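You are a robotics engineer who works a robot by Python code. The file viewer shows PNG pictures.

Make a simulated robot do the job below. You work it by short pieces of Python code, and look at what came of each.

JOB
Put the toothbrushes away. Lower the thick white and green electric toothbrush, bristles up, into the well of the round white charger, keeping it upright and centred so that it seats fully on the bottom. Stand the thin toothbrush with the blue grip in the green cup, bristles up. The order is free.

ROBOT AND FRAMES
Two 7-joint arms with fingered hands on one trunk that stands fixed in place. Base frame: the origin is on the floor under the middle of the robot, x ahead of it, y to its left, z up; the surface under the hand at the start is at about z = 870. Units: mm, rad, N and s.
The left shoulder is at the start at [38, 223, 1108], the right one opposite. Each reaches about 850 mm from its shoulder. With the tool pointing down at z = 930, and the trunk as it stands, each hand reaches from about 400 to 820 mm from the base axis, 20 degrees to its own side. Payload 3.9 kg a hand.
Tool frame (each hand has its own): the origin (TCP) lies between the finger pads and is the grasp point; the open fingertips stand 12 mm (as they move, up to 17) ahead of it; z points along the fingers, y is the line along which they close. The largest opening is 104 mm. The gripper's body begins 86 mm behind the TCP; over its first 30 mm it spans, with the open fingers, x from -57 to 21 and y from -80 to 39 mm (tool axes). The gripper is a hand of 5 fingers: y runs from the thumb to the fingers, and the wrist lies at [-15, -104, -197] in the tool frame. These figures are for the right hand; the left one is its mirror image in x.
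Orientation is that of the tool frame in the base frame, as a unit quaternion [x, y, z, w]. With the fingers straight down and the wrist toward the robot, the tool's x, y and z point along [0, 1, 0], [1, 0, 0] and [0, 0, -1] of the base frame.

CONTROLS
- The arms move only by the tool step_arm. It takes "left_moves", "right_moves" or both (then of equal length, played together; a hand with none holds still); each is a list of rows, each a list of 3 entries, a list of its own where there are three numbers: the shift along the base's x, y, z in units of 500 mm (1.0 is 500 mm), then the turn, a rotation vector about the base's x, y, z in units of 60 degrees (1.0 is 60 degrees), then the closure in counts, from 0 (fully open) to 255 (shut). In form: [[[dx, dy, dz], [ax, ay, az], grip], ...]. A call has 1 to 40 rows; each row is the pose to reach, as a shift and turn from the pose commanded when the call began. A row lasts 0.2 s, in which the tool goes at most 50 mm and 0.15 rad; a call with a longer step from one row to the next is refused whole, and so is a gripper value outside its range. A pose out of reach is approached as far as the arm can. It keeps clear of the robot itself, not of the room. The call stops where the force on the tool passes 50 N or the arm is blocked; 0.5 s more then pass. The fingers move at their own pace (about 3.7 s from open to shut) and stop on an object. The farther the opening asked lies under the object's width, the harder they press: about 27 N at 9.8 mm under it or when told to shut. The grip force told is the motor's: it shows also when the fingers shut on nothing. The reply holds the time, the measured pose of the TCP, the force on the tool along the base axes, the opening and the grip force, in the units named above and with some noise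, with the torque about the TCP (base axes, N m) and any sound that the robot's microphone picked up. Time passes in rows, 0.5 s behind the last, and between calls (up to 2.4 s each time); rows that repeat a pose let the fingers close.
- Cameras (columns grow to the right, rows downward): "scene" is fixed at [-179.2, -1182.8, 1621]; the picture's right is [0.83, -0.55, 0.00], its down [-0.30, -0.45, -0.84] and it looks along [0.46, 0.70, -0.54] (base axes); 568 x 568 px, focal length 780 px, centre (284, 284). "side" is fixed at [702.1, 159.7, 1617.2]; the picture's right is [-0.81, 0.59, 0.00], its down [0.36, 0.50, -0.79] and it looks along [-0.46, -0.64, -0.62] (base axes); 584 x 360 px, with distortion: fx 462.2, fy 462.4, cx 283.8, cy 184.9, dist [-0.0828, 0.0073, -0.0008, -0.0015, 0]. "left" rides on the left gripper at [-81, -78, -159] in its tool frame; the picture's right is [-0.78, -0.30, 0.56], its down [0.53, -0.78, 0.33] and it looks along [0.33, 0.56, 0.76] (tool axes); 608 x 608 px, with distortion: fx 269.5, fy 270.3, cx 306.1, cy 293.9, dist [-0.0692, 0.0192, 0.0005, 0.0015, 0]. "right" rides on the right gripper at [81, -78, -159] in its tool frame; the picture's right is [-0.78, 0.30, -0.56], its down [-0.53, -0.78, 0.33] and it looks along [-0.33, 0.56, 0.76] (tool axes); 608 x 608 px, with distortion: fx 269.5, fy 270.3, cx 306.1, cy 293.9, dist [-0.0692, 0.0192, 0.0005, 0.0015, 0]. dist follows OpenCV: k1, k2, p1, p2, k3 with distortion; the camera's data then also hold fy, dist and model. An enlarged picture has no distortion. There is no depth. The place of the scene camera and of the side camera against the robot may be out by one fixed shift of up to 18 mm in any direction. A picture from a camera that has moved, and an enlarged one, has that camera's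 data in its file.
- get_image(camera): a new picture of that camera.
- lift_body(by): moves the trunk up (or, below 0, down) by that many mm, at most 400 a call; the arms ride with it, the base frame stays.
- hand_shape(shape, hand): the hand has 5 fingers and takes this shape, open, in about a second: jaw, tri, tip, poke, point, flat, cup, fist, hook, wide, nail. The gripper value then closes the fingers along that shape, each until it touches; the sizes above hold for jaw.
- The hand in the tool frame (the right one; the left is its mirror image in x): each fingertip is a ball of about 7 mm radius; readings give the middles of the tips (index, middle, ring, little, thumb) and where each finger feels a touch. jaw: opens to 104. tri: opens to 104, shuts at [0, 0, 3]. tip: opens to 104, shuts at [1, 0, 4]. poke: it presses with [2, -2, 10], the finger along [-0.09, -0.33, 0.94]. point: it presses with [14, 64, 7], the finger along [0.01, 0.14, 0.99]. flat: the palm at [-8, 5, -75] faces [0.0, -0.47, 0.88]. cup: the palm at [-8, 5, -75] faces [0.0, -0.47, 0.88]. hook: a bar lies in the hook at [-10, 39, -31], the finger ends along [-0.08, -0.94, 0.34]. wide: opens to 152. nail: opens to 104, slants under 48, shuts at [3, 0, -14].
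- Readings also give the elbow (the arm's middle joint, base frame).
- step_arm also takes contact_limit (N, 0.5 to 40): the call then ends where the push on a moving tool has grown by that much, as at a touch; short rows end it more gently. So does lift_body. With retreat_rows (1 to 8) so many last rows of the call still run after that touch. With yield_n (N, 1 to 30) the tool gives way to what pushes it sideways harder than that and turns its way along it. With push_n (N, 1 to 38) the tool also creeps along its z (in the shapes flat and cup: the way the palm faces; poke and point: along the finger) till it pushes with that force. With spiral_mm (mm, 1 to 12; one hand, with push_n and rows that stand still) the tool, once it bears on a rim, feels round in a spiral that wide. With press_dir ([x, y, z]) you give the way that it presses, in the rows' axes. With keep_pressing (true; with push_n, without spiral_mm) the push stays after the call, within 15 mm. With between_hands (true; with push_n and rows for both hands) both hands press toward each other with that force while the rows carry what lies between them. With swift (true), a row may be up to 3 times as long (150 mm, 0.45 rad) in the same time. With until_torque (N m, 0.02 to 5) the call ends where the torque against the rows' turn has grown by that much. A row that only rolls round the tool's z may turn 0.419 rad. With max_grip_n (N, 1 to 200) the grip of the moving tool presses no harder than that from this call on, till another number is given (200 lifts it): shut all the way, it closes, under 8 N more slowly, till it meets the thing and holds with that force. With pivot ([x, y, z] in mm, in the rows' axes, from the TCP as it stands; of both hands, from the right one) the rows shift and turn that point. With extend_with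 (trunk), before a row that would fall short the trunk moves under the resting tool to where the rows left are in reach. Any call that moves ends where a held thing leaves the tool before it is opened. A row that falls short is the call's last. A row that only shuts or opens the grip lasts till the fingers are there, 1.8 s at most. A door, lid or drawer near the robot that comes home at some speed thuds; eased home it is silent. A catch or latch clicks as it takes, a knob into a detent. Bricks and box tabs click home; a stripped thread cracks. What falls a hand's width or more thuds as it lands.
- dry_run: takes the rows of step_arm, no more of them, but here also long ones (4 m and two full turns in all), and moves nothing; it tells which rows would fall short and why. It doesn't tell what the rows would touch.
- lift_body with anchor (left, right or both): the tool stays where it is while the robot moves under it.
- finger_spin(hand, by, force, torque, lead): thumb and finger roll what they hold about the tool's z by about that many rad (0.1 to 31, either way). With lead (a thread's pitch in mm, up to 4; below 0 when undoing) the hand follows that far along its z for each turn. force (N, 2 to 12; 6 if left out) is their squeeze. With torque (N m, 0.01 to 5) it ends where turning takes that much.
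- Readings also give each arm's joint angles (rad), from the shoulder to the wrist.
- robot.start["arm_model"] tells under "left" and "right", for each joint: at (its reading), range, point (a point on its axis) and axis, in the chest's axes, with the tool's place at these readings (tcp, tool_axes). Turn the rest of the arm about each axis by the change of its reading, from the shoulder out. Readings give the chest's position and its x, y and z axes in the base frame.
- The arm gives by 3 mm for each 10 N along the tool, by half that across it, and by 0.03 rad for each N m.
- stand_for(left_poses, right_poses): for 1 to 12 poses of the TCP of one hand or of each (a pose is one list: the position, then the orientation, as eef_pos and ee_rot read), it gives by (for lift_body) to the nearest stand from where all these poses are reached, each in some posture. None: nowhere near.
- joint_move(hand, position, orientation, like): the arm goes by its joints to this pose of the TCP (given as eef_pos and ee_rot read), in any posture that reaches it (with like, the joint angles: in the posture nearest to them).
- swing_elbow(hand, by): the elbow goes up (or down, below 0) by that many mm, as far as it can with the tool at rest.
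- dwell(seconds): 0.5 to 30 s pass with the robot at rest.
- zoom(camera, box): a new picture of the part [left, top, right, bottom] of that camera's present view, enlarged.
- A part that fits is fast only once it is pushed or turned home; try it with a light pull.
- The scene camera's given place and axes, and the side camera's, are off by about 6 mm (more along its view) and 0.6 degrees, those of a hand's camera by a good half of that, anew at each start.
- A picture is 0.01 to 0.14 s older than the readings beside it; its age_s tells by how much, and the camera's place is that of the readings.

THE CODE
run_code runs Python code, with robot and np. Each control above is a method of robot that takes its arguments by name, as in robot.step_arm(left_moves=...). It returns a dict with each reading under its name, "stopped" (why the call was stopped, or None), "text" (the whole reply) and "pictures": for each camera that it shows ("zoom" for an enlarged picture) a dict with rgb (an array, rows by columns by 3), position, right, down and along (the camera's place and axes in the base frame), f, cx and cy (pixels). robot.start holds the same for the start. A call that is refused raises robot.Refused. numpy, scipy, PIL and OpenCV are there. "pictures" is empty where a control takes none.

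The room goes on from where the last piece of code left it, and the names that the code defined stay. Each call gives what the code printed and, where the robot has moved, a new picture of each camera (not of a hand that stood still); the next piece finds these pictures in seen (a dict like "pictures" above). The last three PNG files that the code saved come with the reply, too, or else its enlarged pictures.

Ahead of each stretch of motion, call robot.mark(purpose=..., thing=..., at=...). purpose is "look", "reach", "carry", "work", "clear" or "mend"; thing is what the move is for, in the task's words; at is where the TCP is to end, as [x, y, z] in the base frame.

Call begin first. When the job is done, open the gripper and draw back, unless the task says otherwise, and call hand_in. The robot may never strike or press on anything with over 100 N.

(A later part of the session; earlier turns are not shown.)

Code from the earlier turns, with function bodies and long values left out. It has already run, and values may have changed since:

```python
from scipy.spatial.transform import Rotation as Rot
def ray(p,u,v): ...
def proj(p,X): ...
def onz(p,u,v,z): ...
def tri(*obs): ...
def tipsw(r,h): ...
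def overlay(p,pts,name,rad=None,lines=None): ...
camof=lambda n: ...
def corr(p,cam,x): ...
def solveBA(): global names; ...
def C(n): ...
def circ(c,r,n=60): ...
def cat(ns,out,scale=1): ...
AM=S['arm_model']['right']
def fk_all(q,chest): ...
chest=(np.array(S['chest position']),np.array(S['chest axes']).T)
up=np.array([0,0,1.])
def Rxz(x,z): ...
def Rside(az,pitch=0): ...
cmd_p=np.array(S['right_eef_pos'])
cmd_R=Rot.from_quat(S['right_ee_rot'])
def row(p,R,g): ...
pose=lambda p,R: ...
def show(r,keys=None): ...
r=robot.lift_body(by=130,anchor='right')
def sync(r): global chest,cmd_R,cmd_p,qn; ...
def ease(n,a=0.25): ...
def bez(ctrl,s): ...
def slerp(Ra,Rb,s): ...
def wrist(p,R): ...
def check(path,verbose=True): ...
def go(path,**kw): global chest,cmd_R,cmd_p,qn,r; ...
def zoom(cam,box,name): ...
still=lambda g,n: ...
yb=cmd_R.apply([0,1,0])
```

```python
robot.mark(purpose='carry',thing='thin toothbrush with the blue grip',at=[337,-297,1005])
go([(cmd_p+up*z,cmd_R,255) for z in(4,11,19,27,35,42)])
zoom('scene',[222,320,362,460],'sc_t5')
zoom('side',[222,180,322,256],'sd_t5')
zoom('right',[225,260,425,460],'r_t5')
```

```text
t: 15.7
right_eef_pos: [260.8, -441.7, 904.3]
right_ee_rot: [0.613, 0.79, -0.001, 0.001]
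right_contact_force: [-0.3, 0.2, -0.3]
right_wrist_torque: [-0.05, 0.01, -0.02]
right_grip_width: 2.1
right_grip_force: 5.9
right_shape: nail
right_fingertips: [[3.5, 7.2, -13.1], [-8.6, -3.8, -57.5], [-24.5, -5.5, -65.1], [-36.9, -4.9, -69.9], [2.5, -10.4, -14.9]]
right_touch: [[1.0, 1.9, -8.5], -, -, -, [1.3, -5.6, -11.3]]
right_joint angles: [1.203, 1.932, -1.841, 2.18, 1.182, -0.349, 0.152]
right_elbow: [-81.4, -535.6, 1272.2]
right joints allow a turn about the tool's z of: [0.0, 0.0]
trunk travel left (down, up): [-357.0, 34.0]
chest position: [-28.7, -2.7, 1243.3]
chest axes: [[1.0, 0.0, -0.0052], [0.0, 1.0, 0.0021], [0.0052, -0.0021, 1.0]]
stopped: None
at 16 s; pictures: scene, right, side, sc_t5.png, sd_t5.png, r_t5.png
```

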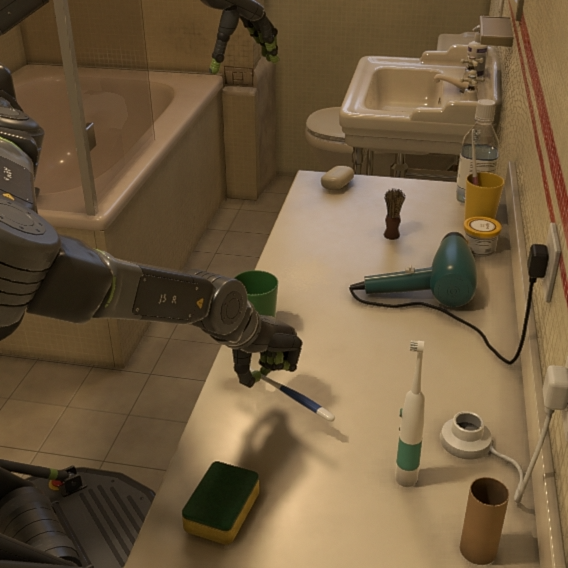

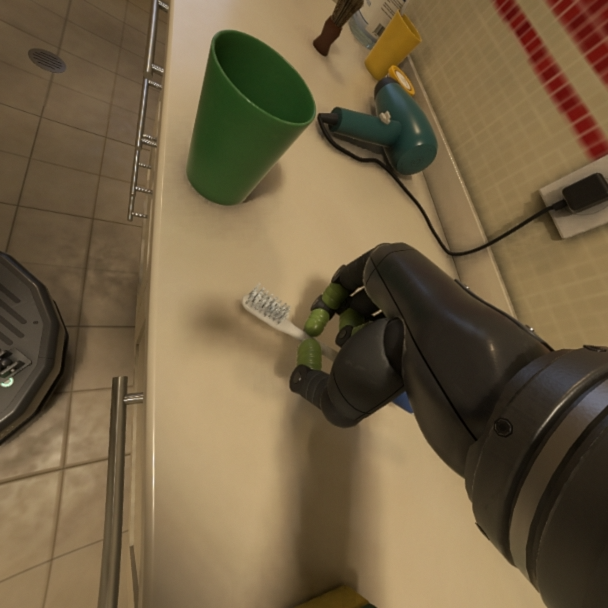

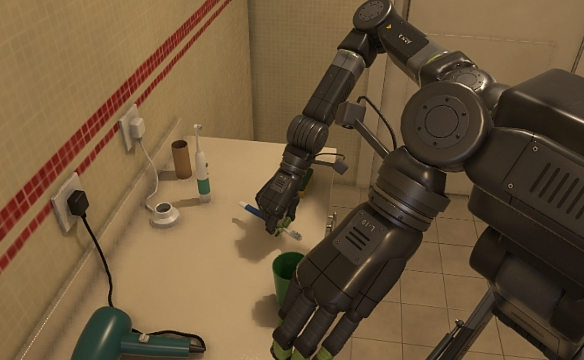

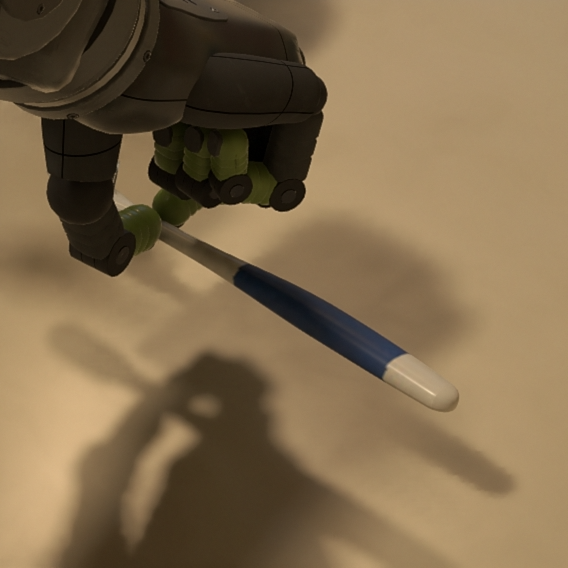

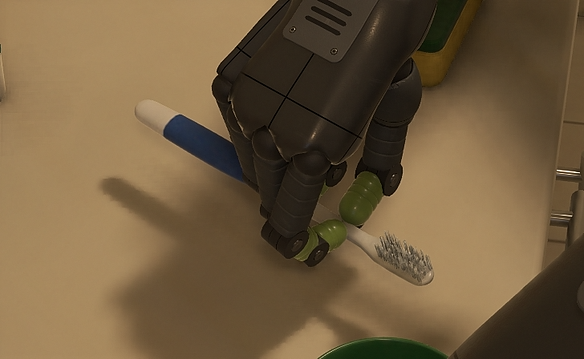

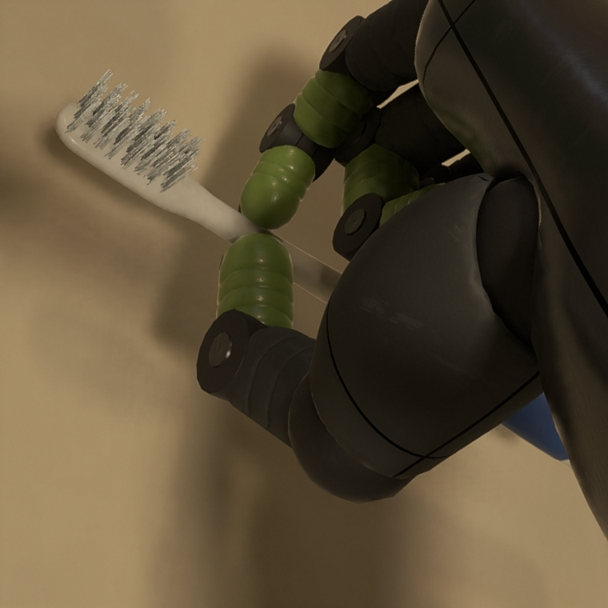

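```python
def intool(X,r):return Rot.from_quat(r['right_ee_rot']).inv().apply(np.array(X)-np.array(r['right_eef_pos']))
a=tri((C('sc_t5'),457,402),(C('sd_t5'),136,107));b=tri((C('sd_t5'),432,279),(C('r_t5'),59,115));c=tri((C('sc_t5'),394,365),(C('sd_t5'),172,125))
for x in(a,b,c):print(x,intool(x[0],r))
def ik(p,R,q,w_el=None):
    q=q.copy();lo,hi=np.array(AM['range']).T
    for it in range(60):
        tp,TR,pts,ax=fk_all(q,chest)
        e=np.concatenate([(p-tp)/300,(R*Rot.from_matrix(TR).inv()).as_rotvec()])
        if np.linalg.norm(e)<1e-4:break
        J=np.vstack([np.cross(ax,tp-pts).T/300,ax.T])
        q=np.clip(q+J.T@np.linalg.solve(J@J.T+1e-4*np.eye(6),e),lo,hi)
    return q,pts,np.linalg.norm(e)
for az in(60,80,104):
    Rc=Rside(az);pc=np.array([337,-297,1130.])
    path=[(bez([cmd_p,cmd_p+[0,0,120],[300,-370,1135],pc],s),slerp(cmd_R,Rc,s),255) for s in ease(18)]
    q=qn.copy();print(az)
    for i,(p,R,g) in enumerate(path):
        q,pts,e=ik(p,R,q)
        if i%3==2:print(q,pts[3],pts[5],round(e,4))
    check(path,False)
```

```text
(array([ 291.16, -567.8 ,  917.21]), array([0.27, 0.27])) [-129.73   -1.91  -12.55]
(array([ 244.72, -387.32,  915.37]), array([0.58, 0.58])) [ 56.64  -2.08 -11.23]
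(array([ 284.29, -543.64,  918.69]), array([0.49, 0.49])) [-104.62   -2.57  -14.1 ]
60
[ 1.13  1.98 -1.74  2.15  1.65 -0.32 -0.18] [ -92.26 -531.92 1288.49] [ 158.47 -498.42 1121.7 ] 0.0
[ 1.36  2.09 -1.75  2.12  2.24 -0.51 -0.45] [-132.95 -517.28 1271.74] [ 148.28 -527.69 1159.44] 0.0
[ 1.5   2.15 -1.78  2.14  2.52 -0.56 -0.36] [-150.64 -509.21 1251.85] [ 141.86 -528.13 1175.06] 0.0
[ 1.65  2.16 -1.9   2.24  2.74 -0.42 -0.27] [-155.74 -505.79 1225.35] [ 140.84 -496.   1164.11] 0.0
[ 1.95  2.19 -2.24  2.36  2.86 -0.19 -0.24] [-150.23 -498.9  1166.34] [ 145.12 -440.78 1131.79] 0.0001
[ 2.12  2.23 -2.42  2.39  2.86 -0.1  -0.24] [-145.34 -489.72 1131.85] [ 147.95 -415.52 1114.97] 0.0001
every row is in reach
right fingertips at the last pose, as now bent (base frame): [[336.0, -311.0, 1133.0], [304.0, -345.0, 1120.0], [299.0, -350.0, 1104.0], [296.0, -354.0, 1092.0], [319.0, -304.0, 1132.0]]
80
[ 1.13  1.97 -1.72  2.14  1.7  -0.35 -0.23] [ -88.98 -533.05 1288.12] [ 163.43 -500.48 1123.68] 0.0001
[ 1.33  2.04 -1.7   2.06  2.27 -0.63 -0.48] [-115.85 -524.94 1272.9 ] [ 167.34 -537.82 1165.9 ] 0.0
[ 1.44  2.03 -1.69  2.01  2.57 -0.76 -0.4 ] [-117.31 -525.39 1258.18] [ 175.36 -550.68 1183.92] 0.0
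[ 1.55  2.   -1.8   2.04  2.84 -0.72 -0.34] [-108.98 -529.13 1242.24] [ 185.68 -533.65 1171.77] 0.0
[ 2.03  2.03 -2.24  2.12  2.86 -0.6  -0.17] [-102.78 -523.55 1174.21] [ 196.06 -493.1  1134.53] 0.0001
[ 2.21  2.07 -2.43  2.14  2.86 -0.55 -0.14] [ -98.5  -516.69 1144.43] [ 199.89 -473.04 1114.97] 0.0001
every row is in reach
right fingertips at the last pose, as now bent (base frame): [[341.0, -310.0, 1133.0], [323.0, -353.0, 1120.0], [320.0, -359.0, 1104.0], [318.0, -364.0, 1092.0], [323.0, -309.0, 1132.0]]
104
[ 1.12  1.96 -1.7   2.13  1.73 -0.39 -0.26] [ -85.08 -534.39 1287.38] [ 169.38 -502.18 1126.07] 0.0
[ 1.29  1.97 -1.63  1.99  2.27 -0.76 -0.5 ] [ -94.43 -533.04 1273.12] [ 191.38 -545.7  1173.3 ] 0.0
[ 1.37  1.9  -1.59  1.87  2.57 -1.   -0.42] [ -73.84 -540.19 1261.01] [ 220.29 -567.47 1193.55] 0.0
[ 1.41  1.8  -1.64  1.82  2.86 -1.05 -0.36] [ -43.87 -547.08 1251.41] [ 250.19 -560.83 1179.68] 0.0
[ 2.42  1.83 -2.57  1.82  2.86 -1.05 -0.16] [ -24.65 -543.21 1178.3 ] [ 275.78 -530.98 1140.86] 0.0189
[ 2.44  1.75 -2.57  1.81  2.86 -1.01 -0.29] [  -6.98 -547.97 1197.32] [ 293.17 -525.88 1162.29] 0.3084
every row is in reach
right fingertips at the last pose, as now bent (base frame): [[346.0, -307.0, 1133.0], [347.0, -353.0, 1120.0], [347.0, -360.0, 1104.0], [347.0, -366.0, 1092.0], [329.0, -313.0, 1132.0]]
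at 16 s; pictures: scene, side
```

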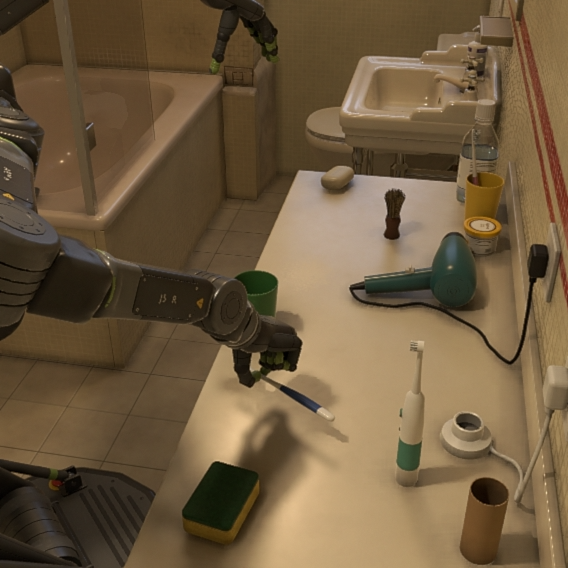

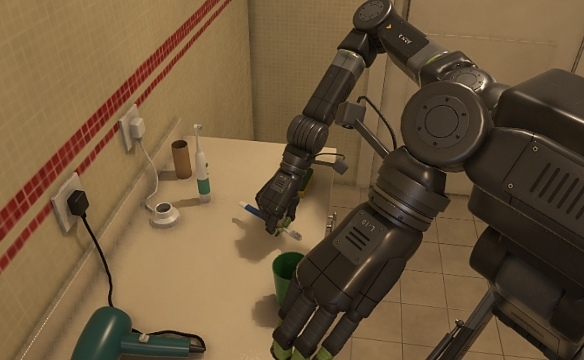

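```python
lo,hi=np.array(AM['range']).T
PT=np.array(AM['point']);AX=np.array(AM['axis']);AX/=np.linalg.norm(AX,axis=1)[:,None];AT=np.array(AM['at'])
KS=[np.array([[0,-a[2],a[1]],[a[2],0,-a[0]],[-a[1],a[0],0]]) for a in AX]
def fk_all(q,chest):
    cp,cA=chest;R=np.eye(3);t=np.zeros(3);pts=np.zeros((7,3));ax=np.zeros((7,3))
    for i in range(7):
        pts[i]=R@PT[i]+t;ax[i]=R@AX[i];d=q[i]-AT[i]
        Ri=np.eye(3)+np.sin(d)*KS[i]+(1-np.cos(d))*KS[i]@KS[i]
        t=R@(PT[i]-Ri@PT[i])+t;R=R@Ri
    return cp+cA@(R@np.array(AM['tcp'])+t),cA@R@np.array(AM['tool_axes']).T,pts@cA.T+cp,ax@cA.T
def ikf(p,R,q):
    q=q.copy()
    for it in range(40):
        tp,TR,pts,ax=fk_all(q,chest)
        e=np.concatenate([(p-tp)/300,(R*Rot.from_matrix(TR).inv()).as_rotvec()])
        J=np.vstack([np.cross(ax,tp-pts).T/300,ax.T])
        if np.linalg.norm(e)<1e-3:break
        dq=J.T@np.linalg.solve(J@J.T+1e-4*np.eye(6),e);q=q+dq*min(1,0.5/np.abs(dq).max())
    return q,pts,J,np.linalg.norm(e)
def sols(p,R,n=120):
    rng=np.random.default_rng(0);out=[]
    for k in range(n):
        q,pts,J,e=ikf(np.array(p,float),R,rng.uniform(lo,hi))
        q=(q+np.pi)%(2*np.pi)-np.pi
        if e<2e-3:
            for qq in (q,np.r_[q[:4],q[4]-np.pi*np.sign(q[4]),-q[5],q[6]-np.pi*np.sign(q[6])]):
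                m=min((qq-lo).min(),(hi-qq).min())
                if m>0:out.append((qq,pts[3],m))
    return out
def rep(name,p,R):
    o=sols(p,R);print(name,'wrist',wrist(np.array(p,float),R))
    for sg in(-1,1):
        oo=sorted([x for x in o if np.sign(x[0][5])==sg and x[1][1]<-250],key=lambda x:x[1][2])
        for x in oo[::max(1,len(oo)//6)]:print('   ',x[0],x[1].round(),round(x[2],2))
for az in (50,70,90):
    rep(f'cup hi {az}',[337,-297,1125],Rside(az));rep(f'cup lo {az}',[337,-297,1005],Rside(az))
rep('el',[329,-671,975],Rside(-45));rep('ch',[440,-664,995],Rside(-45))
```

```text
05. -287.  943.] 0.02
    [ 2.29  2.45 -2.54  2.5  -2.39  0.17 -1.43] [-164. -440. 1070.] 0.02
    [ 2.16  2.32 -2.52  2.5   2.74  0.14 -0.22] [-159. -472. 1113.] 0.02
    [ 1.66  2.   -2.29  2.5   1.89  0.5   0.76] [-111. -528. 1221.] 0.02
    [ 0.7   1.87 -1.54  2.5   1.84  0.86  0.93] [ -38. -543. 1303.] 0.02
    [2.95 1.14 2.29 2.5  1.86 1.2  1.04] [  47. -528. 1362.] 0.01
cup lo 50 wrist [ 130.7  -381.06  990.  ]
    [-0.58  0.13  0.52  2.2   1.72 -0.57  0.27] [-153. -276.  964.] 0.31
    [-0.71  0.39  0.38  2.2   2.07 -0.28  0.04] [-171. -355. 1004.] 0.31
    [-0.8   0.63  0.27  2.2  -2.84 -0.15 -1.24] [-164. -421. 1049.] 0.02
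    [-0.93  1.13  0.07  2.2  -1.7  -0.61 -2.19] [ -90. -520. 1145.] 0.22
    [-0.11  1.54 -1.    2.2  -1.49 -1.07 -2.2 ] [  18. -550. 1215.] 0.31
    [ 0.18  1.54 -1.3   2.2  -1.49 -1.08 -2.2 ] [  21. -550. 1216.] 0.31
    [ 0.86  1.54 -1.99  2.2  -1.48 -1.1  -2.2 ] [  27. -550. 1219.] 0.31
    [-0.58  0.13  0.52  2.2  -1.42  0.57 -2.87] [-153. -276.  964.] 0.13
    [-0.76  0.52  0.32  2.2  -0.52  0.17  2.68] [-170. -393. 1029.] 0.31
    [-0.8   0.64  0.27  2.2   0.37  0.15  1.83] [-163. -424. 1051.] 0.31
    [-0.82  1.47 -0.24  2.2   1.62  0.98  0.93] [  -5. -549. 1203.] 0.31
    [-0.1   1.54 -1.02  2.2   1.65  1.07  0.94] [  18. -550. 1215.] 0.31
    [ 0.23  1.54 -1.35  2.2   1.66  1.08  0.94] [  21. -550. 1216.] 0.31
    [ 1.24  1.53 -2.38  2.2   1.67  1.12  0.94] [  31. -550. 1221.] 0.19
cup hi 70 wrist [ 171.89 -446.55 1110.  ]
    [ 0.04  0.05  0.94  2.26  1.54 -1.53  0.75] [  34. -257.  918.] 0.25
    [ 2.53  2.47 -2.47  2.26  2.04 -0.63  0.53] [-121. -436. 1031.] 0.09
    [ 2.24  2.22 -2.45  2.26  2.61 -0.37  0.04] [-128. -492. 1115.] 0.12
    [ 1.82  2.01 -2.26  2.26 -2.66 -0.36 -0.9 ] [-106. -527. 1201.] 0.2
    [ 1.08  1.88 -1.72  2.26 -2.09 -0.58 -1.4 ] [ -61. -542. 1279.] 0.25
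    [ 0.04  1.97 -0.95  2.26 -1.8  -0.94 -1.6 ] [  18. -531. 1357.] 0.25
    [-0.81  2.52 -0.68  2.26 -1.47 -1.72 -1.65] [ 209. -425. 1410.] 0.05
    [ 0.04  0.05  0.94  2.26 -1.6   1.53 -2.39] [  34. -257.  918.] 0.25
    [ 2.53  2.47 -2.47  2.26 -1.1   0.63 -2.61] [-121. -436. 1031.] 0.09
    [-0.98  0.97  0.72  2.26 -0.32  0.34  2.98] [-126. -502. 1135.] 0.02
    [ 1.69  1.97 -2.18  2.26  0.66  0.4   2.08] [ -98. -532. 1219.] 0.25
    [ 0.82  1.87 -1.52  2.26  1.14  0.66  1.68] [ -46. -542. 1298.] 0.25
    [-0.33  2.13 -0.74  2.26  1.46  1.18  1.5 ] [  78. -509. 1391.] 0.25
    [2.38 0.67 2.47 2.26 1.65 1.65 1.49] [ 193. -438. 1412.] 0.09
cup lo 70 wrist [ 171.89 -446.55  990.  ]
    [-0.27  0.09  0.74  2.    1.73 -1.23  0.29] [ -63. -266.  927.] 0.49
    [-0.57  0.51  0.45  2.    2.19 -0.72  0.04] [-127. -392.  997.] 0.51
    [-0.69  0.76  0.33  2.    2.65 -0.53 -0.33] [-125. -453. 1052.] 0.21
    [ 1.49  1.59 -2.48  2.   -2.01 -0.87 -1.66] [  15. -551. 1227.] 0.09
    [ 0.88  1.58 -1.88  2.   -1.99 -0.88 -1.67] [  18. -551. 1229.] 0.51
    [ 0.18  1.58 -1.18  2.   -1.98 -0.89 -1.67] [  21. -551. 1231.] 0.51
    [-0.27  1.59 -0.74  2.   -1.98 -0.9  -1.68] [  23. -551. 1232.] 0.51
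    [-0.27  0.09  0.74  2.   -1.41  1.23 -2.85] [ -63. -266.  927.] 0.15
    [-0.68  0.73  0.35  2.   -0.55  0.54  2.87] [-126. -447. 1047.] 0.14
    [-0.87  1.14  0.19  2.    0.51  0.53  1.96] [ -79. -522. 1142.] 0.28
    [ 1.31  1.59 -2.31  2.    1.14  0.88  1.48] [  16. -551. 1228.] 0.26
    [ 0.71  1.58 -1.71  2.    1.15  0.89  1.47] [  19. -551. 1230.] 0.51
    [ 0.18  1.58 -1.18  2.    1.16  0.89  1.47] [  21. -551. 1231.] 0.51
    [-0.14  1.59 -0.87  2.    1.16  0.9   1.47] [  22. -551. 1232.] 0.51
cup hi 90 wrist [ 233. -494. 1110.]
    [ 0.15  0.22  0.85  2.    1.74 -1.72  0.7 ] [  69. -311.  933.] 0.29
    [-0.22  0.6   0.62  2.    2.08 -1.2   0.52] [ -33. -419.  984.] 0.51
    [-0.56  0.97  0.55  2.    2.55 -0.85  0.14] [ -69. -500. 1087.] 0.31
    [ 1.46  1.77 -1.93  2.   -2.82 -0.77 -0.66] [ -35. -549. 1242.] 0.04
    [ 0.8   1.76 -1.37  2.   -2.63 -0.82 -0.83] [ -16. -549. 1275.] 0.23
    [ 0.01  1.87 -0.75  2.   -2.36 -0.96 -1.06] [  25. -541. 1326.] 0.51
    [ 2.38  0.71  2.55  2.   -1.81 -1.6  -1.42] [ 190. -445. 1406.] 0.01
    [ 0.15  0.22  0.85  2.   -1.4   1.72 -2.44] [  69. -311.  933.] 0.29
    [-0.22  0.6   0.62  2.   -1.06  1.2  -2.62] [ -33. -419.  984.] 0.38
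    [-0.56  0.97  0.55  2.   -0.59  0.85 -3.  ] [ -69. -500. 1087.] 0.0
    [ 1.73  1.79 -2.15  2.    0.21  0.75  2.58] [ -43. -547. 1224.] 0.41
    [ 1.05  1.75 -1.59  2.    0.44  0.8   2.38] [ -23. -549. 1263.] 0.51
    [ 0.35  1.79 -1.    2.    0.65  0.88  2.2 ] [   2. -547. 1300.] 0.51
    [2.32 0.63 2.53 2.   1.38 1.69 1.7 ] [ 212. -427. 1405.] 0.04
cup lo 90 wrist [ 233. -494.  990.]
    [ 0.08  0.08  0.89  1.76  1.63 -1.81  0.31] [  48. -264.  920.] 0.2
    [-0.19  0.36  0.59  1.76  1.95 -1.4   0.22] [ -30. -350.  944.] 0.6
    [-0.42  0.79  0.29  1.76  2.46 -0.99 -0.1 ] [ -66. -460. 1029.] 0.4
    [-0.36  1.43 -0.38  1.76 -2.74 -0.89 -0.96] [   9. -547. 1188.] 0.12
    [ 0.25  1.51 -1.07  1.76 -2.6  -0.93 -1.08] [  29. -549. 1208.] 0.27
    [ 0.91  1.51 -1.77  1.76 -2.54 -0.96 -1.12] [  39. -549. 1216.] 0.33
    [ 0.08  0.08  0.89  1.76 -1.51  1.81 -2.83] [  48. -264.  920.] 0.17
    [-0.18  0.36  0.6   1.76 -1.2   1.41 -2.92] [ -29. -349.  943.] 0.08
    [-0.45  0.84  0.26  1.76 -0.6   0.95  2.98] [ -65. -472. 1043.] 0.02
    [-0.53  1.2   0.    1.76  0.    0.84  2.5 ] [ -32. -529. 1133.] 0.5
    [ 0.19  1.5  -1.01  1.76  0.54  0.93  2.07] [  28. -549. 1207.] 0.75
    [ 0.79  1.51 -1.64  1.76  0.6   0.95  2.03] [  37. -549. 1215.] 0.75
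    [ 1.18  1.51 -2.05  1.76  0.63  0.97  2.  ] [  43. -549. 1220.] 0.52
el wrist [ 263.24 -458.16  960.  ]
    [-0.07  0.22  0.55  1.7  -1.2  -0.93  2.92] [   3. -307.  926.] 0.08
    [-0.25  1.05 -0.21  1.7  -0.57 -1.66 -2.78] [ -12. -505. 1077.] 0.22
    [-0.03  1.25 -0.62  1.7  -0.35 -1.76 -2.57] [  23. -531. 1129.] 0.25
    [ 0.24  1.33 -0.98  1.7  -0.24 -1.8  -2.46] [  44. -537. 1153.] 0.21
    [ 0.73  1.36 -1.57  1.7  -0.11 -1.82 -2.33] [  69. -540. 1178.] 0.19
    [ 1.46  0.11  2.46  1.7   1.18 -0.98 -1.11] [ 331. -272. 1189.] 0.1
    [ 1.27  1.32 -2.22  1.7   0.04 -1.82 -2.19] [ 100. -537. 1203.] 0.19
    [-0.07  0.22  0.55  1.7   1.94  0.93 -0.22] [   3. -307.  926.] 0.63
    [-0.26  0.68  0.16  1.7   2.25  1.39  0.06] [ -36. -431.  994.] 0.61
    [-0.28  0.87 -0.01  1.7   2.4   1.54  0.2 ] [ -30. -473. 1035.] 0.46
    [-0.27  0.96 -0.1   1.7   2.49  1.6   0.28] [ -22. -491. 1056.] 0.38
    [-0.23  1.09 -0.27  1.7   2.61  1.68  0.4 ] [  -6. -512. 1087.] 0.25
    [-0.14  1.18 -0.44  1.7   2.71  1.73  0.5 ] [   9. -524. 1111.] 0.15
    [-0.03  1.25 -0.62  1.7   2.79  1.76  0.58] [  23. -531. 1129.] 0.07
    [ 1.44  0.09  2.44  1.7  -1.95  0.95  2.04] [ 331. -266. 1184.] 0.12
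    [ 1.49  0.15  2.51  1.7  -2.    1.03  2.  ] [ 330. -284. 1200.] 0.05
ch wrist [ 374.24 -451.16  980.  ]
    [ 0.32  0.14  0.59  1.42 -1.46 -0.84  2.88] [ 127. -279.  942.] 0.12
    [ 0.32  0.97 -0.58  1.42 -0.53 -1.62 -2.89] [  86. -488. 1065.] 0.11
    [ 0.48  1.07 -0.87  1.42 -0.38 -1.68 -2.77] [ 100. -503. 1097.] 0.23
    [ 0.7   1.13 -1.22  1.42 -0.22 -1.72 -2.65] [ 117. -512. 1128.] 0.29
    [ 0.85  1.14 -1.43  1.42 -0.14 -1.73 -2.58] [ 127. -514. 1144.] 0.28
    [ 1.23  1.12 -1.98  1.42  0.08 -1.73 -2.4 ] [ 158. -511. 1183.] 0.27
    [ 1.38  1.09 -2.2   1.42  0.18 -1.72 -2.32] [ 172. -506. 1199.] 0.28
    [ 1.58  0.98 -2.56  1.42  0.38 -1.68 -2.16] [ 203. -489. 1227.] 0.01
    [ 0.32  0.14  0.59  1.42  1.68  0.84 -0.26] [ 127. -279.  942.] 0.54
    [ 0.22  0.35  0.32  1.42  1.92  1.08 -0.19] [  93. -341.  949.] 0.75
    [ 0.17  0.59  0.04  1.42  2.16  1.32 -0.06] [  75. -405.  978.] 0.69
    [ 0.2   0.8  -0.25  1.42  2.38  1.49  0.09] [  74. -455. 1020.] 0.48
    [ 0.26  0.91 -0.43  1.42  2.52  1.57  0.18] [  80. -477. 1047.] 0.35
    [ 0.34  1.   -0.63  1.42  2.64  1.63  0.27] [  89. -492. 1072.] 0.22
    [ 0.45  1.06 -0.83  1.42  2.74  1.67  0.36] [  98. -502. 1093.] 0.12
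    [ 1.58  0.98 -2.56  1.42 -2.76  1.68  0.98] [ 203. -489. 1227.] 0.01
at 16 s; pictures: none, as the robot has not moved
```

```python
def dry(path):
    d=robot.dry_run(right_moves=[row(*x) for x in path]);return d
for az in(30,45,60,75,90):
    Rc=Rside(az);pc=np.array([337,-297,1125.])
    path=[(bez([cmd_p,cmd_p+[20,0,120],[320,-370,1130],pc],s),slerp(cmd_R,Rc,s),255) for s in ease(16)]
    path+=[(pc-up*z,Rc,255) for z in (30,60,90,120)]
    p1=pc-up*120;pe=np.array([329,-671,975.])
    path+=[(bez([p1,p1-Rc.apply([0,0,80])+up*60,[270,-560,1000],pe],s),slerp(Rc,Rside(-45),s),255) for s in ease(16)]
    path+=[(np.array([440,-664,1020.]),Rside(-45),255)]
    d=dry(path);print(az,d['text'].split('\n')[0])
print({k:v for k,v in d.items() if k!='text'})
```

```text
30 right hand would fall short: row 12, 13, 14, 15, 16, 17, 18 (row 12: joint 4 at its end (1 is at the shoulder); short by 22.0 mm and 0.175 rad; another posture of the arm reaches the last pose; with extend_with the robot looks for a place from which the rows are in reach)
45 right hand would fall short: row 14, 15, 16 (row 14: joint 4 at its end (1 is at the shoulder); short by 7.0 mm and 0.052 rad; another posture of the arm reaches the last pose; with extend_with the robot looks for a place from which the rows are in reach)
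60 every row is in reach
75 every row is in reach
90 every row is in reach
{'stopped': None, 'every row is in reach': '', 'right fingertips at the last pose, as now bent (base frame)': [[425.0, -659.0, 1023.0], [400.0, -620.0, 1010.0], [397.0, -614.0, 994.0], [394.0, -609.0, 982.0], [436.0, -645.0, 1022.0]], 'pictures': {}}
at 16 s; pictures: scene, side
```

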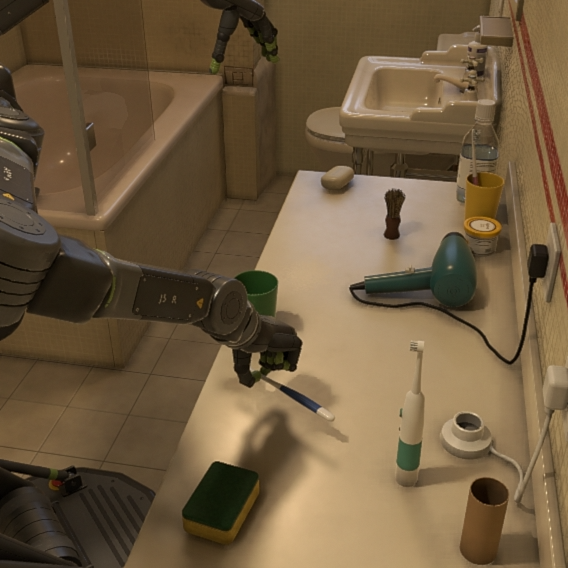

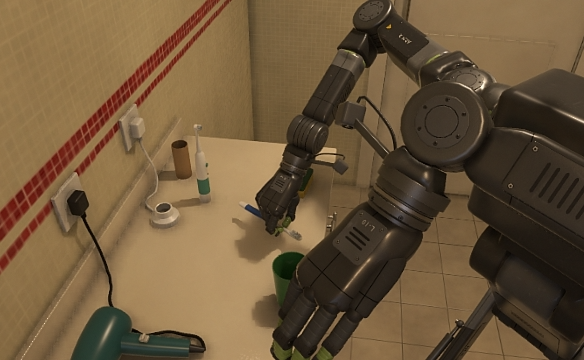

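```python
def onplane(p,u,v,X,n):
    o,d=ray(p,u,v);return o+d*((X-o)@n)/(d@n)
Rm=Rot.from_quat(r['right_ee_rot']);pm=np.array(r['right_eef_pos'])
for nm,u,v,x in[('lPIP',288,195,-49),('lDIP',234,190,-46),('lMCP',308,92,-50)]:
    print(nm,intool(onplane(C('sc_t5'),u,v,pm+Rm.apply([x,0,0]),Rm.apply([1,0,0])),r))
cup=np.array([337.5,-296.8,0]);TL=np.array([-130,-2,-10.5])
def cup_pose(az,lean,ztail,off=0):
    R0=Rside(az);d=R0.apply([0,0.8,-0.6]);R=Rot.from_rotvec(np.cross(up,d)*np.radians(lean))*R0
    return cup+d*off+up*ztail-R.apply(TL),R
SP=[(-37,-7,-61,8),(-40,2,-43,9),(-44,22,-43,9),(-46,25,-60,10),(-48,28,-80,11),(-26,-7,-55,8),(-26,0,-37,9),(-28,28,-33,9),(-10,5,-28,9),(-48,-20,-100,12),(0,-35,-20,11),(0,-45,-50,12)]
rim=circ(cup+up*969.5,35,120)
for lean in(0,10,14):
    p,R=cup_pose(70,lean,873)
    print(lean,p,[round(np.linalg.norm(rim-(p+R.apply(s[:3])),axis=1).min()-s[3]-1,1) for s in SP],'shaft',min(np.linalg.norm(rim-(p+R.apply([x,-2,-10.5])),axis=1).min() for x in range(-60,0)))
def carry(az,lean):
    pc,Rc=cup_pose(az,lean,992)
    return [(bez([cmd_p,cmd_p+[15,0,120],[325,-370,1135],pc],s),slerp(cmd_R,Rc,s),255) for s in ease(19)]
for az in(60,70,80):
    path=carry(az,14)+[cup_pose(az,14,z)+(255,) for z in(960,930,900,873)]
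    p1,Rc=path[-1][:2]
    path+=[(bez([p1,p1-Rc.apply([0,0,80])+up*60,[270,-560,1000],pe],s),slerp(Rc,Rside(-45),s),255) for s in ease(16)]
    path+=[(np.array([440,-664,1020.]),Rside(-45),255)]
    print(az,dry(path)['text'].split('\n')[0])
path=carry(70,14);check(path)
for p,R,g in path:print(p+R.apply(TL),p+R.apply([57,-2,-10]),p+R.apply([81,-78,-159]))
```

```text
lPIP [-49.     6.99 -49.88]
lDIP [-46.   -16.29 -64.17]
lMCP [-50.    15.79 -88.23]
0 [ 342.97 -287.62 1003.  ] [np.float64(7.1), np.float64(-3.1), np.float64(1.8), np.float64(13.8), np.float64(31.2), np.float64(3.4), np.float64(1.3), np.float64(-3.9), np.float64(18.5), np.float64(45.1), np.float64(21.5), np.float64(27.9)] shaft 35.00357124637424
10 [ 355.35 -306.58 1001.84] [np.float64(18.1), np.float64(5.3), np.float64(16.8), np.float64(30.0), np.float64(47.1), np.float64(12.0), np.float64(-3.7), np.float64(9.8), np.float64(9.1), np.float64(53.9), np.float64(23.9), np.float64(27.9)] shaft 17.71353227262532
14 [ 360.24 -314.07 1000.28] [np.float64(23.3), np.float64(10.8), np.float64(23.2), np.float64(36.6), np.float64(53.5), np.float64(17.0), np.float64(1.7), np.float64(16.9), np.float64(9.3), np.float64(57.9), np.float64(23.1), np.float64(28.5)] shaft 10.619962373952086
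60 every row is in reach
70 every row is in reach
80 every row is in reach
[ 261.34 -441.49  908.16] step 2.7 0.014 wrist [ 163.87 -483.18 1104.66] d 332 255
[ 262.42 -441.31  916.11] step 8.0 0.041 wrist [ 164.68 -489.33 1111.02] d 335 255
[ 264.43 -440.58  929.26] step 13.3 0.069 wrist [ 166.05 -498.98 1120.99] d 339 255
[ 267.66 -438.65  947.42] step 18.5 0.096 wrist [ 167.98 -511.17 1133.58] d 346 255
[ 272.45 -434.77  970.03] step 23.4 0.123 wrist [ 170.46 -524.41 1147.27] d 354 255
[ 278.26 -429.05  993.15] step 24.5 0.130 wrist [ 173.06 -535.51 1158.83] d 362 255
[ 284.72 -421.88 1015.1 ] step 24.0 0.130 wrist [ 175.56 -543.46 1167.26] d 368 255
[ 291.72 -413.43 1035.64] step 23.3 0.130 wrist [ 177.94 -548.18 1172.56] d 372 255
[ 299.17 -403.89 1054.53] step 22.4 0.130 wrist [ 180.17 -549.63 1174.74] d 374 255
[ 306.97 -393.42 1071.54] step 21.4 0.130 wrist [ 182.26 -547.79 1173.86] d 373 255
[ 315.01 -382.23 1086.42] step 20.3 0.130 wrist [ 184.19 -542.71 1169.97] d 371 255
[ 323.21 -370.47 1098.94] step 19.0 0.130 wrist [ 185.97 -534.45 1163.16] d 366 255
[ 331.46 -358.34 1108.85] step 17.7 0.130 wrist [ 187.61 -523.15 1153.52] d 359 255
[ 339.66 -346.02 1115.93] step 16.4 0.130 wrist [ 189.12 -508.97 1141.14] d 352 255
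[ 347.24 -334.41 1119.79] step 14.4 0.123 wrist [ 190.43 -493.18 1127.07] d 344 255
[ 353.04 -325.41 1120.78] step 10.8 0.096 wrist [ 191.4  -479.3  1114.46] d 339 255
[ 357.08 -319.07 1120.34] step 7.5 0.069 wrist [ 192.07 -468.65 1104.62] d 335 255
[ 359.45 -315.31 1119.6 ] step 4.5 0.041 wrist [ 192.45 -461.98 1098.39] d 333 255
[ 360.24 -314.07 1119.28] step 1.5 0.014 wrist [ 192.58 -459.71 1096.25] d 332 255
every row is in reach
right fingertips at the last pose, as now bent (base frame): [[362.0, -328.0, 1119.0], [335.0, -364.0, 1102.0], [328.0, -367.0, 1085.0], [324.0, -368.0, 1073.0], [344.0, -324.0, 1121.0]]
[ 291.11 -568.13  917.57] [ 245.47 -386.79  918.62] [ 165.7  -383.4  1067.55]
[ 290.53 -568.61  920.53] [ 247.29 -386.86  928.72] [ 167.78 -388.22 1077.82]
[ 289.72 -568.48  925.32] [ 250.54 -386.74  945.43] [ 171.32 -396.02 1094.4 ]
[ 288.98 -566.38  931.78] [ 255.49 -386.1   968.48] [ 176.38 -406.43 1116.4 ]
[ 288.65 -560.56  939.57] [ 262.42 -384.57  997.11] [ 182.96 -418.79 1142.25]
[ 289.07 -550.71  947.35] [ 270.42 -382.2  1026.26] [ 189.97 -430.69 1166.72]
[ 290.28 -537.32  954.63] [ 278.94 -379.18 1053.78] [ 196.89 -441.2  1187.84]
[ 292.26 -520.68  961.4 ] [ 287.85 -375.61 1079.31] [ 203.6  -450.2  1205.37]
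[ 295.   -501.12  967.68] [ 297.   -371.59 1102.55] [ 210.03 -457.58 1219.14]
[ 298.48 -478.98  973.44] [ 306.29 -367.22 1123.17] [ 216.07 -463.22 1229.  ]
[ 302.68 -454.63  978.62] [ 315.57 -362.57 1140.88] [ 221.68 -467.04 1234.81]
[ 307.56 -428.49  983.16] [ 324.74 -357.71 1155.39] [ 226.78 -468.95 1236.51]
[ 313.08 -400.98  986.96] [ 333.67 -352.7  1166.44] [ 231.33 -468.92 1234.04]
[ 319.19 -372.54  989.87] [ 342.26 -347.6  1173.76] [ 235.29 -466.91 1227.37]
[ 325.41 -345.34  991.66] [ 349.93 -342.77 1177.03] [ 238.46 -463.23 1217.25]
[ 330.56 -323.99  992.31] [ 355.6  -339.01 1177.01] [ 240.55 -459.14 1206.73]
[ 334.38 -308.82  992.3 ] [ 359.45 -336.34 1175.56] [ 241.84 -455.6  1197.83]
[ 336.71 -299.8   992.1 ] [ 361.68 -334.75 1174.1 ] [ 242.52 -453.23 1191.94]
[ 337.5 -296.8  992. ] [ 362.4  -334.22 1173.52] [ 242.73 -452.39 1189.89]
at 16 s; pictures: scene, side
```

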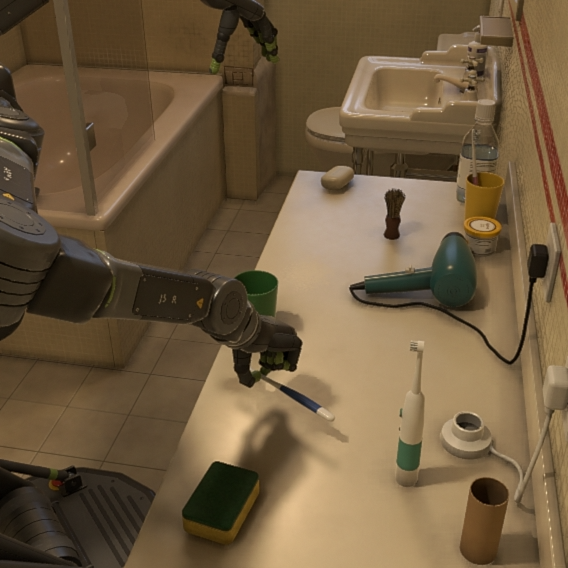

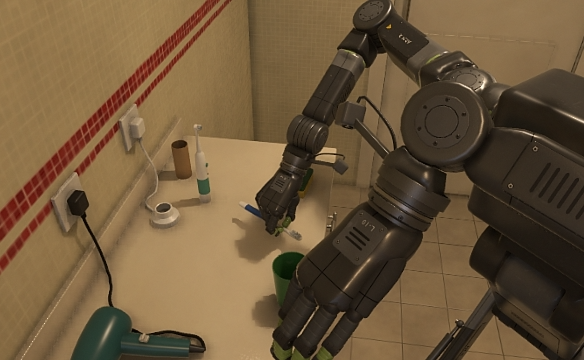

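```python
robot.mark(purpose='carry',thing='thin toothbrush with the blue grip',at=[360,-314,1000])
go(path)
zoom('scene',[190,150,330,350],'sc_t6')
zoom('side',[200,150,340,320],'sd_t6')
zoom('right',[225,240,465,480],'r_t6')
```

```text
t: 19.9
right_eef_pos: [359.7, -313.2, 1117.9]
right_ee_rot: [0.573, 0.315, 0.577, -0.489]
right_contact_force: [0.6, 0.2, 0.1]
right_wrist_torque: [0.0, -0.02, -0.02]
right_grip_width: 2.9
right_grip_force: 6.0
right_shape: nail
right_fingertips: [[3.9, 7.3, -13.3], [-8.6, -3.8, -57.5], [-24.9, -4.4, -66.3], [-36.6, -5.0, -71.4], [2.6, -11.7, -15.1]]
right_touch: [[-0.3, 1.8, -8.2], -, -, -, [0.5, -6.0, -10.4]]
right_joint angles: [2.313, 2.175, -2.527, 2.173, 2.691, -0.379, 0.194]
right_elbow: [-111.5, -501.1, 1114.5]
right joints allow a turn about the tool's z of: [2.269, 0.0]
trunk travel left (down, up): [-357.0, 34.0]
chest position: [-28.6, -2.5, 1243.4]
chest axes: [[1.0, 0.0, -0.0053], [0.0, 1.0, 0.0019], [0.0053, -0.0019, 1.0]]
stopped: None
at 20 s; pictures: scene, right, side, sc_t6.png, sd_t6.png, r_t6.png
```

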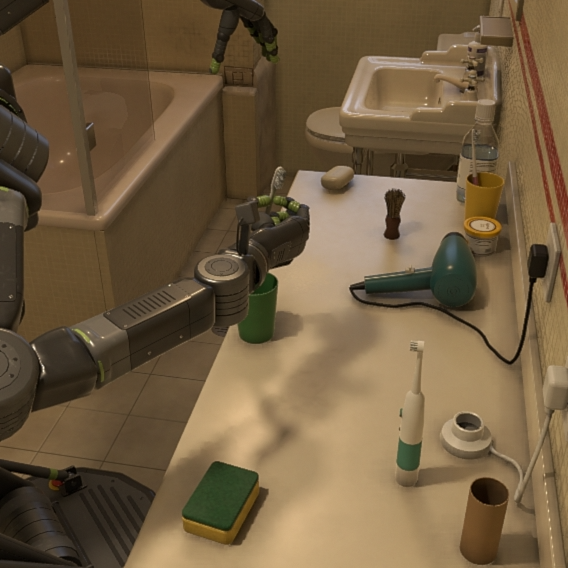

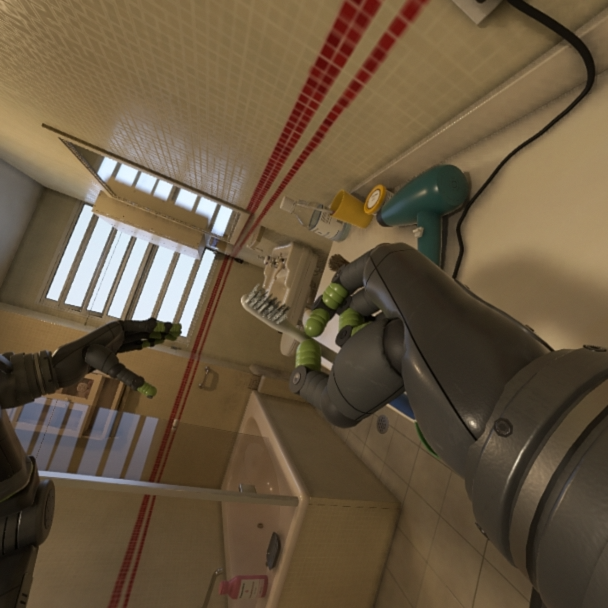

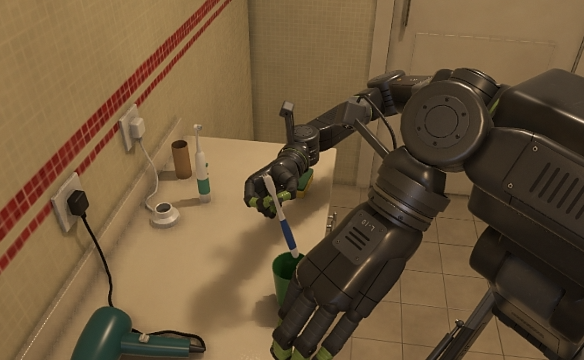

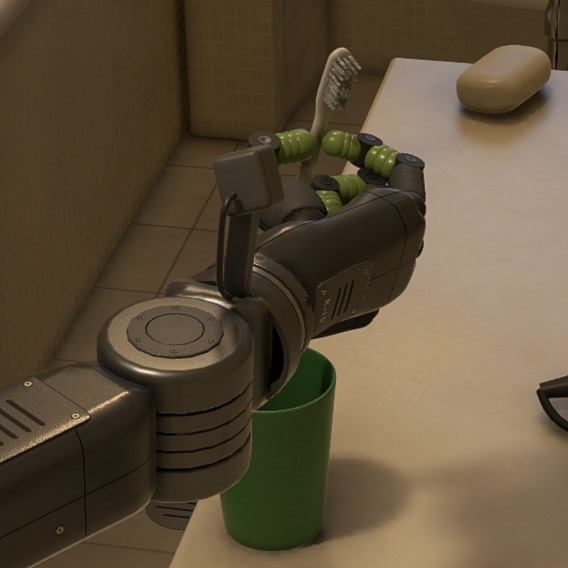

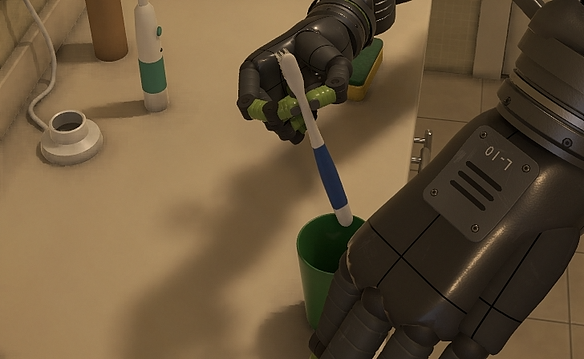

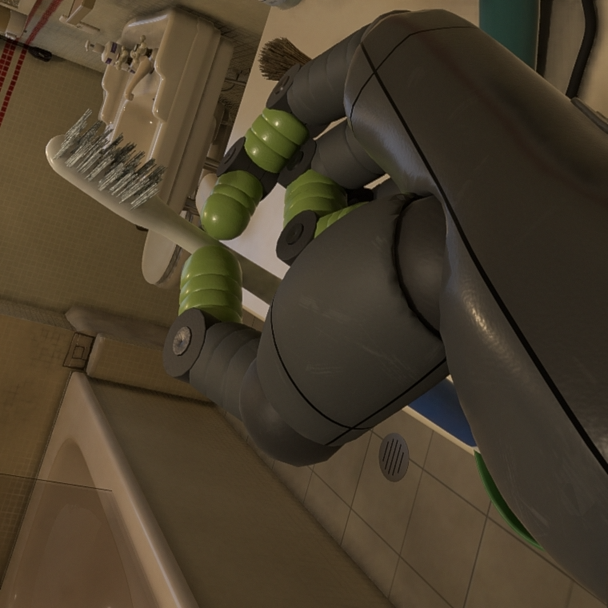

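```python
hh=tri((C('sc_t6'),341,48),(C('sd_t6'),287,54),(C('r_t6'),48,143));print(hh,intool(hh[0],r))
o,d=ray(C('sd_t6'),347,225)
ts=np.arange(700,1000,0.5);c=o+ts[:,None]*d;e=np.abs(np.linalg.norm(c-hh[0],axis=1)-186.4)+(ts<850)*100
tl=c[e.argmin()];print(tl,intool(tl,r))
Rm=Rot.from_quat(r['right_ee_rot']);pm=np.array(r['right_eef_pos'])
print(proj(C('sd_t6'),pm+Rm.apply(TL)),proj(C('sc_t6'),pm+Rm.apply([-25,-2,-10.5])))
L=[circ([337.5,-296.8,971],36),circ([337.5,-296.8,871],28),[pm+Rm.apply(TL),pm+Rm.apply([57,-2,-10.5])]]
overlay(C('sc_t6'),None,'a',lines=L);overlay(C('sd_t6'),None,'b',lines=L);overlay(C('r_t6'),None,'c1',lines=L);cat(['a','b','c1'],'o1')
path=[cup_pose(70,14,992+(882-992)*s)+(255,) for s in ease(10)]
check(path)
def rep2(p,R):
    o=[x for x in sols(p,R,250) if x[0][2]<-1.2 and x[0][4]>0]
    for sg in(-1,1):
        oo=sorted([x for x in o if np.sign(x[0][5])==sg and x[1][1]<-250],key=lambda x:x[1][2])
        for x in oo[::max(1,len(oo)//4)]:print('   ',x[0],x[1].round(),round(x[2],2))
for i in(1,3,5,9):
    print(path[i][0]);rep2(*path[i][:2])
```

```text
(array([ 364.43, -330.95, 1171.3 ]), array([1.14, 0.47, 1.09])) [56.03 -0.4  -7.02]
[ 330.34 -295.06  991.62] [-130.11   -8.17  -11.86]
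[[340.74 228.24]] [[307.27 186.36]]
[ 360.24 -314.07 1116.34] step 2.9 0.000 wrist [ 192.58 -459.71 1093.32] d 334 255
[ 360.24 -314.07 1107.54] step 8.8 0.000 wrist [ 192.58 -459.71 1084.52] d 338 255
[ 360.24 -314.07 1093.61] step 13.9 0.000 wrist [ 192.58 -459.71 1070.59] d 345 255
[ 360.24 -314.07 1078.94] step 14.7 0.000 wrist [ 192.58 -459.71 1055.92] d 352 255
[ 360.24 -314.07 1064.28] step 14.7 0.000 wrist [ 192.58 -459.71 1041.25] d 360 255
[ 360.24 -314.07 1049.61] step 14.7 0.000 wrist [ 192.58 -459.71 1026.59] d 369 255
[ 360.24 -314.07 1034.94] step 14.7 0.000 wrist [ 192.58 -459.71 1011.92] d 378 255
[ 360.24 -314.07 1021.01] step 13.9 0.000 wrist [ 192.58 -459.71  997.99] d 386 255
[ 360.24 -314.07 1012.21] step 8.8 0.000 wrist [ 192.58 -459.71  989.19] d 392 255
[ 360.24 -314.07 1009.28] step 2.9 0.000 wrist [ 192.58 -459.71  986.25] d 394 255
right hand would fall short: row 4, 5, 6, 7, 8, 9, 10 (row 4: joint 2, 3 at its end (1 is at the shoulder); short by 11.0 mm and 0.0 rad; another posture of the arm reaches the last pose; with extend_with the robot looks for a place from which the rows are in reach)
right fingertips at the last pose, as now bent (base frame): [[361.0, -329.0, 1009.0], [335.0, -364.0, 992.0], [329.0, -368.0, 975.0], [325.0, -370.0, 963.0], [344.0, -324.0, 1010.0]]
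[ 360.24 -314.07 1107.54]
    [ 2.67  2.55 -2.53  2.14  1.97 -0.75  0.74] [ -95. -415. 1000.] 0.01
    [ 2.61  2.48 -2.55  2.14  2.07 -0.66  0.68] [-103. -435. 1020.] 0.01
    [ 2.61  2.47 -2.55  2.14  2.08 -0.65  0.67] [-103. -436. 1021.] 0.01
    [ 2.18  2.06 -2.53  2.14  0.05  0.37  2.85] [ -98. -518. 1149.] 0.03
    [ 1.86  1.9  -2.36  2.14  0.63  0.44  2.32] [ -75. -538. 1204.] 0.2
    [ 1.47  1.82 -2.08  2.14  0.9   0.54  2.1 ] [ -53. -545. 1241.] 0.37
    [ 0.85  1.78 -1.56  2.14  1.09  0.67  1.95] [ -25. -548. 1276.] 0.37
    [ 0.44  1.8  -1.22  2.14  1.18  0.76  1.89] [  -6. -547. 1296.] 0.37
[ 360.24 -314.07 1078.94]
    [ 1.91  1.86 -2.51  2.09  0.73  0.51  2.18] [ -61. -541. 1202.] 0.05
    [ 1.66  1.79 -2.34  2.09  0.9   0.58  2.05] [ -44. -546. 1225.] 0.23
    [ 1.26  1.73 -2.    2.09  1.02  0.66  1.95] [ -26. -550. 1247.] 0.43
    [ 0.67  1.72 -1.48  2.09  1.13  0.75  1.88] [  -5. -550. 1267.] 0.43
    [ 0.41  1.73 -1.25  2.09  1.17  0.79  1.85] [   4. -550. 1276.] 0.43
[ 360.24 -314.07 1049.61]
    [ 1.78  1.72 -2.55  2.02  0.96  0.67  1.95] [ -24. -549. 1220.] 0.02
    [ 1.47  1.68 -2.28  2.02  1.04  0.73  1.9 ] [ -11. -551. 1233.] 0.28
    [ 0.83  1.65 -1.69  2.02  1.11  0.79  1.85] [   4. -551. 1246.] 0.49
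    [ 0.58  1.65 -1.46  2.02  1.13  0.81  1.84] [   9. -551. 1250.] 0.49
[ 360.24 -314.07 1009.28]
    [ 0.28  1.55 -1.23  1.92  1.11  0.86  1.8 ] [  24. -551. 1222.] 0.59
    [ 0.67  1.55 -1.62  1.92  1.12  0.87  1.8 ] [  26. -551. 1223.] 0.59
    [ 0.88  1.55 -1.84  1.92  1.12  0.87  1.8 ] [  27. -551. 1224.] 0.59
    [ 1.24  1.55 -2.2   1.92  1.13  0.88  1.79] [  29. -551. 1225.] 0.37
    [ 1.49  1.54 -2.46  1.92  1.14  0.89  1.79] [  31. -550. 1226.] 0.11
at 20 s; pictures: scene, side, b.png, c1.png, o1.png
```

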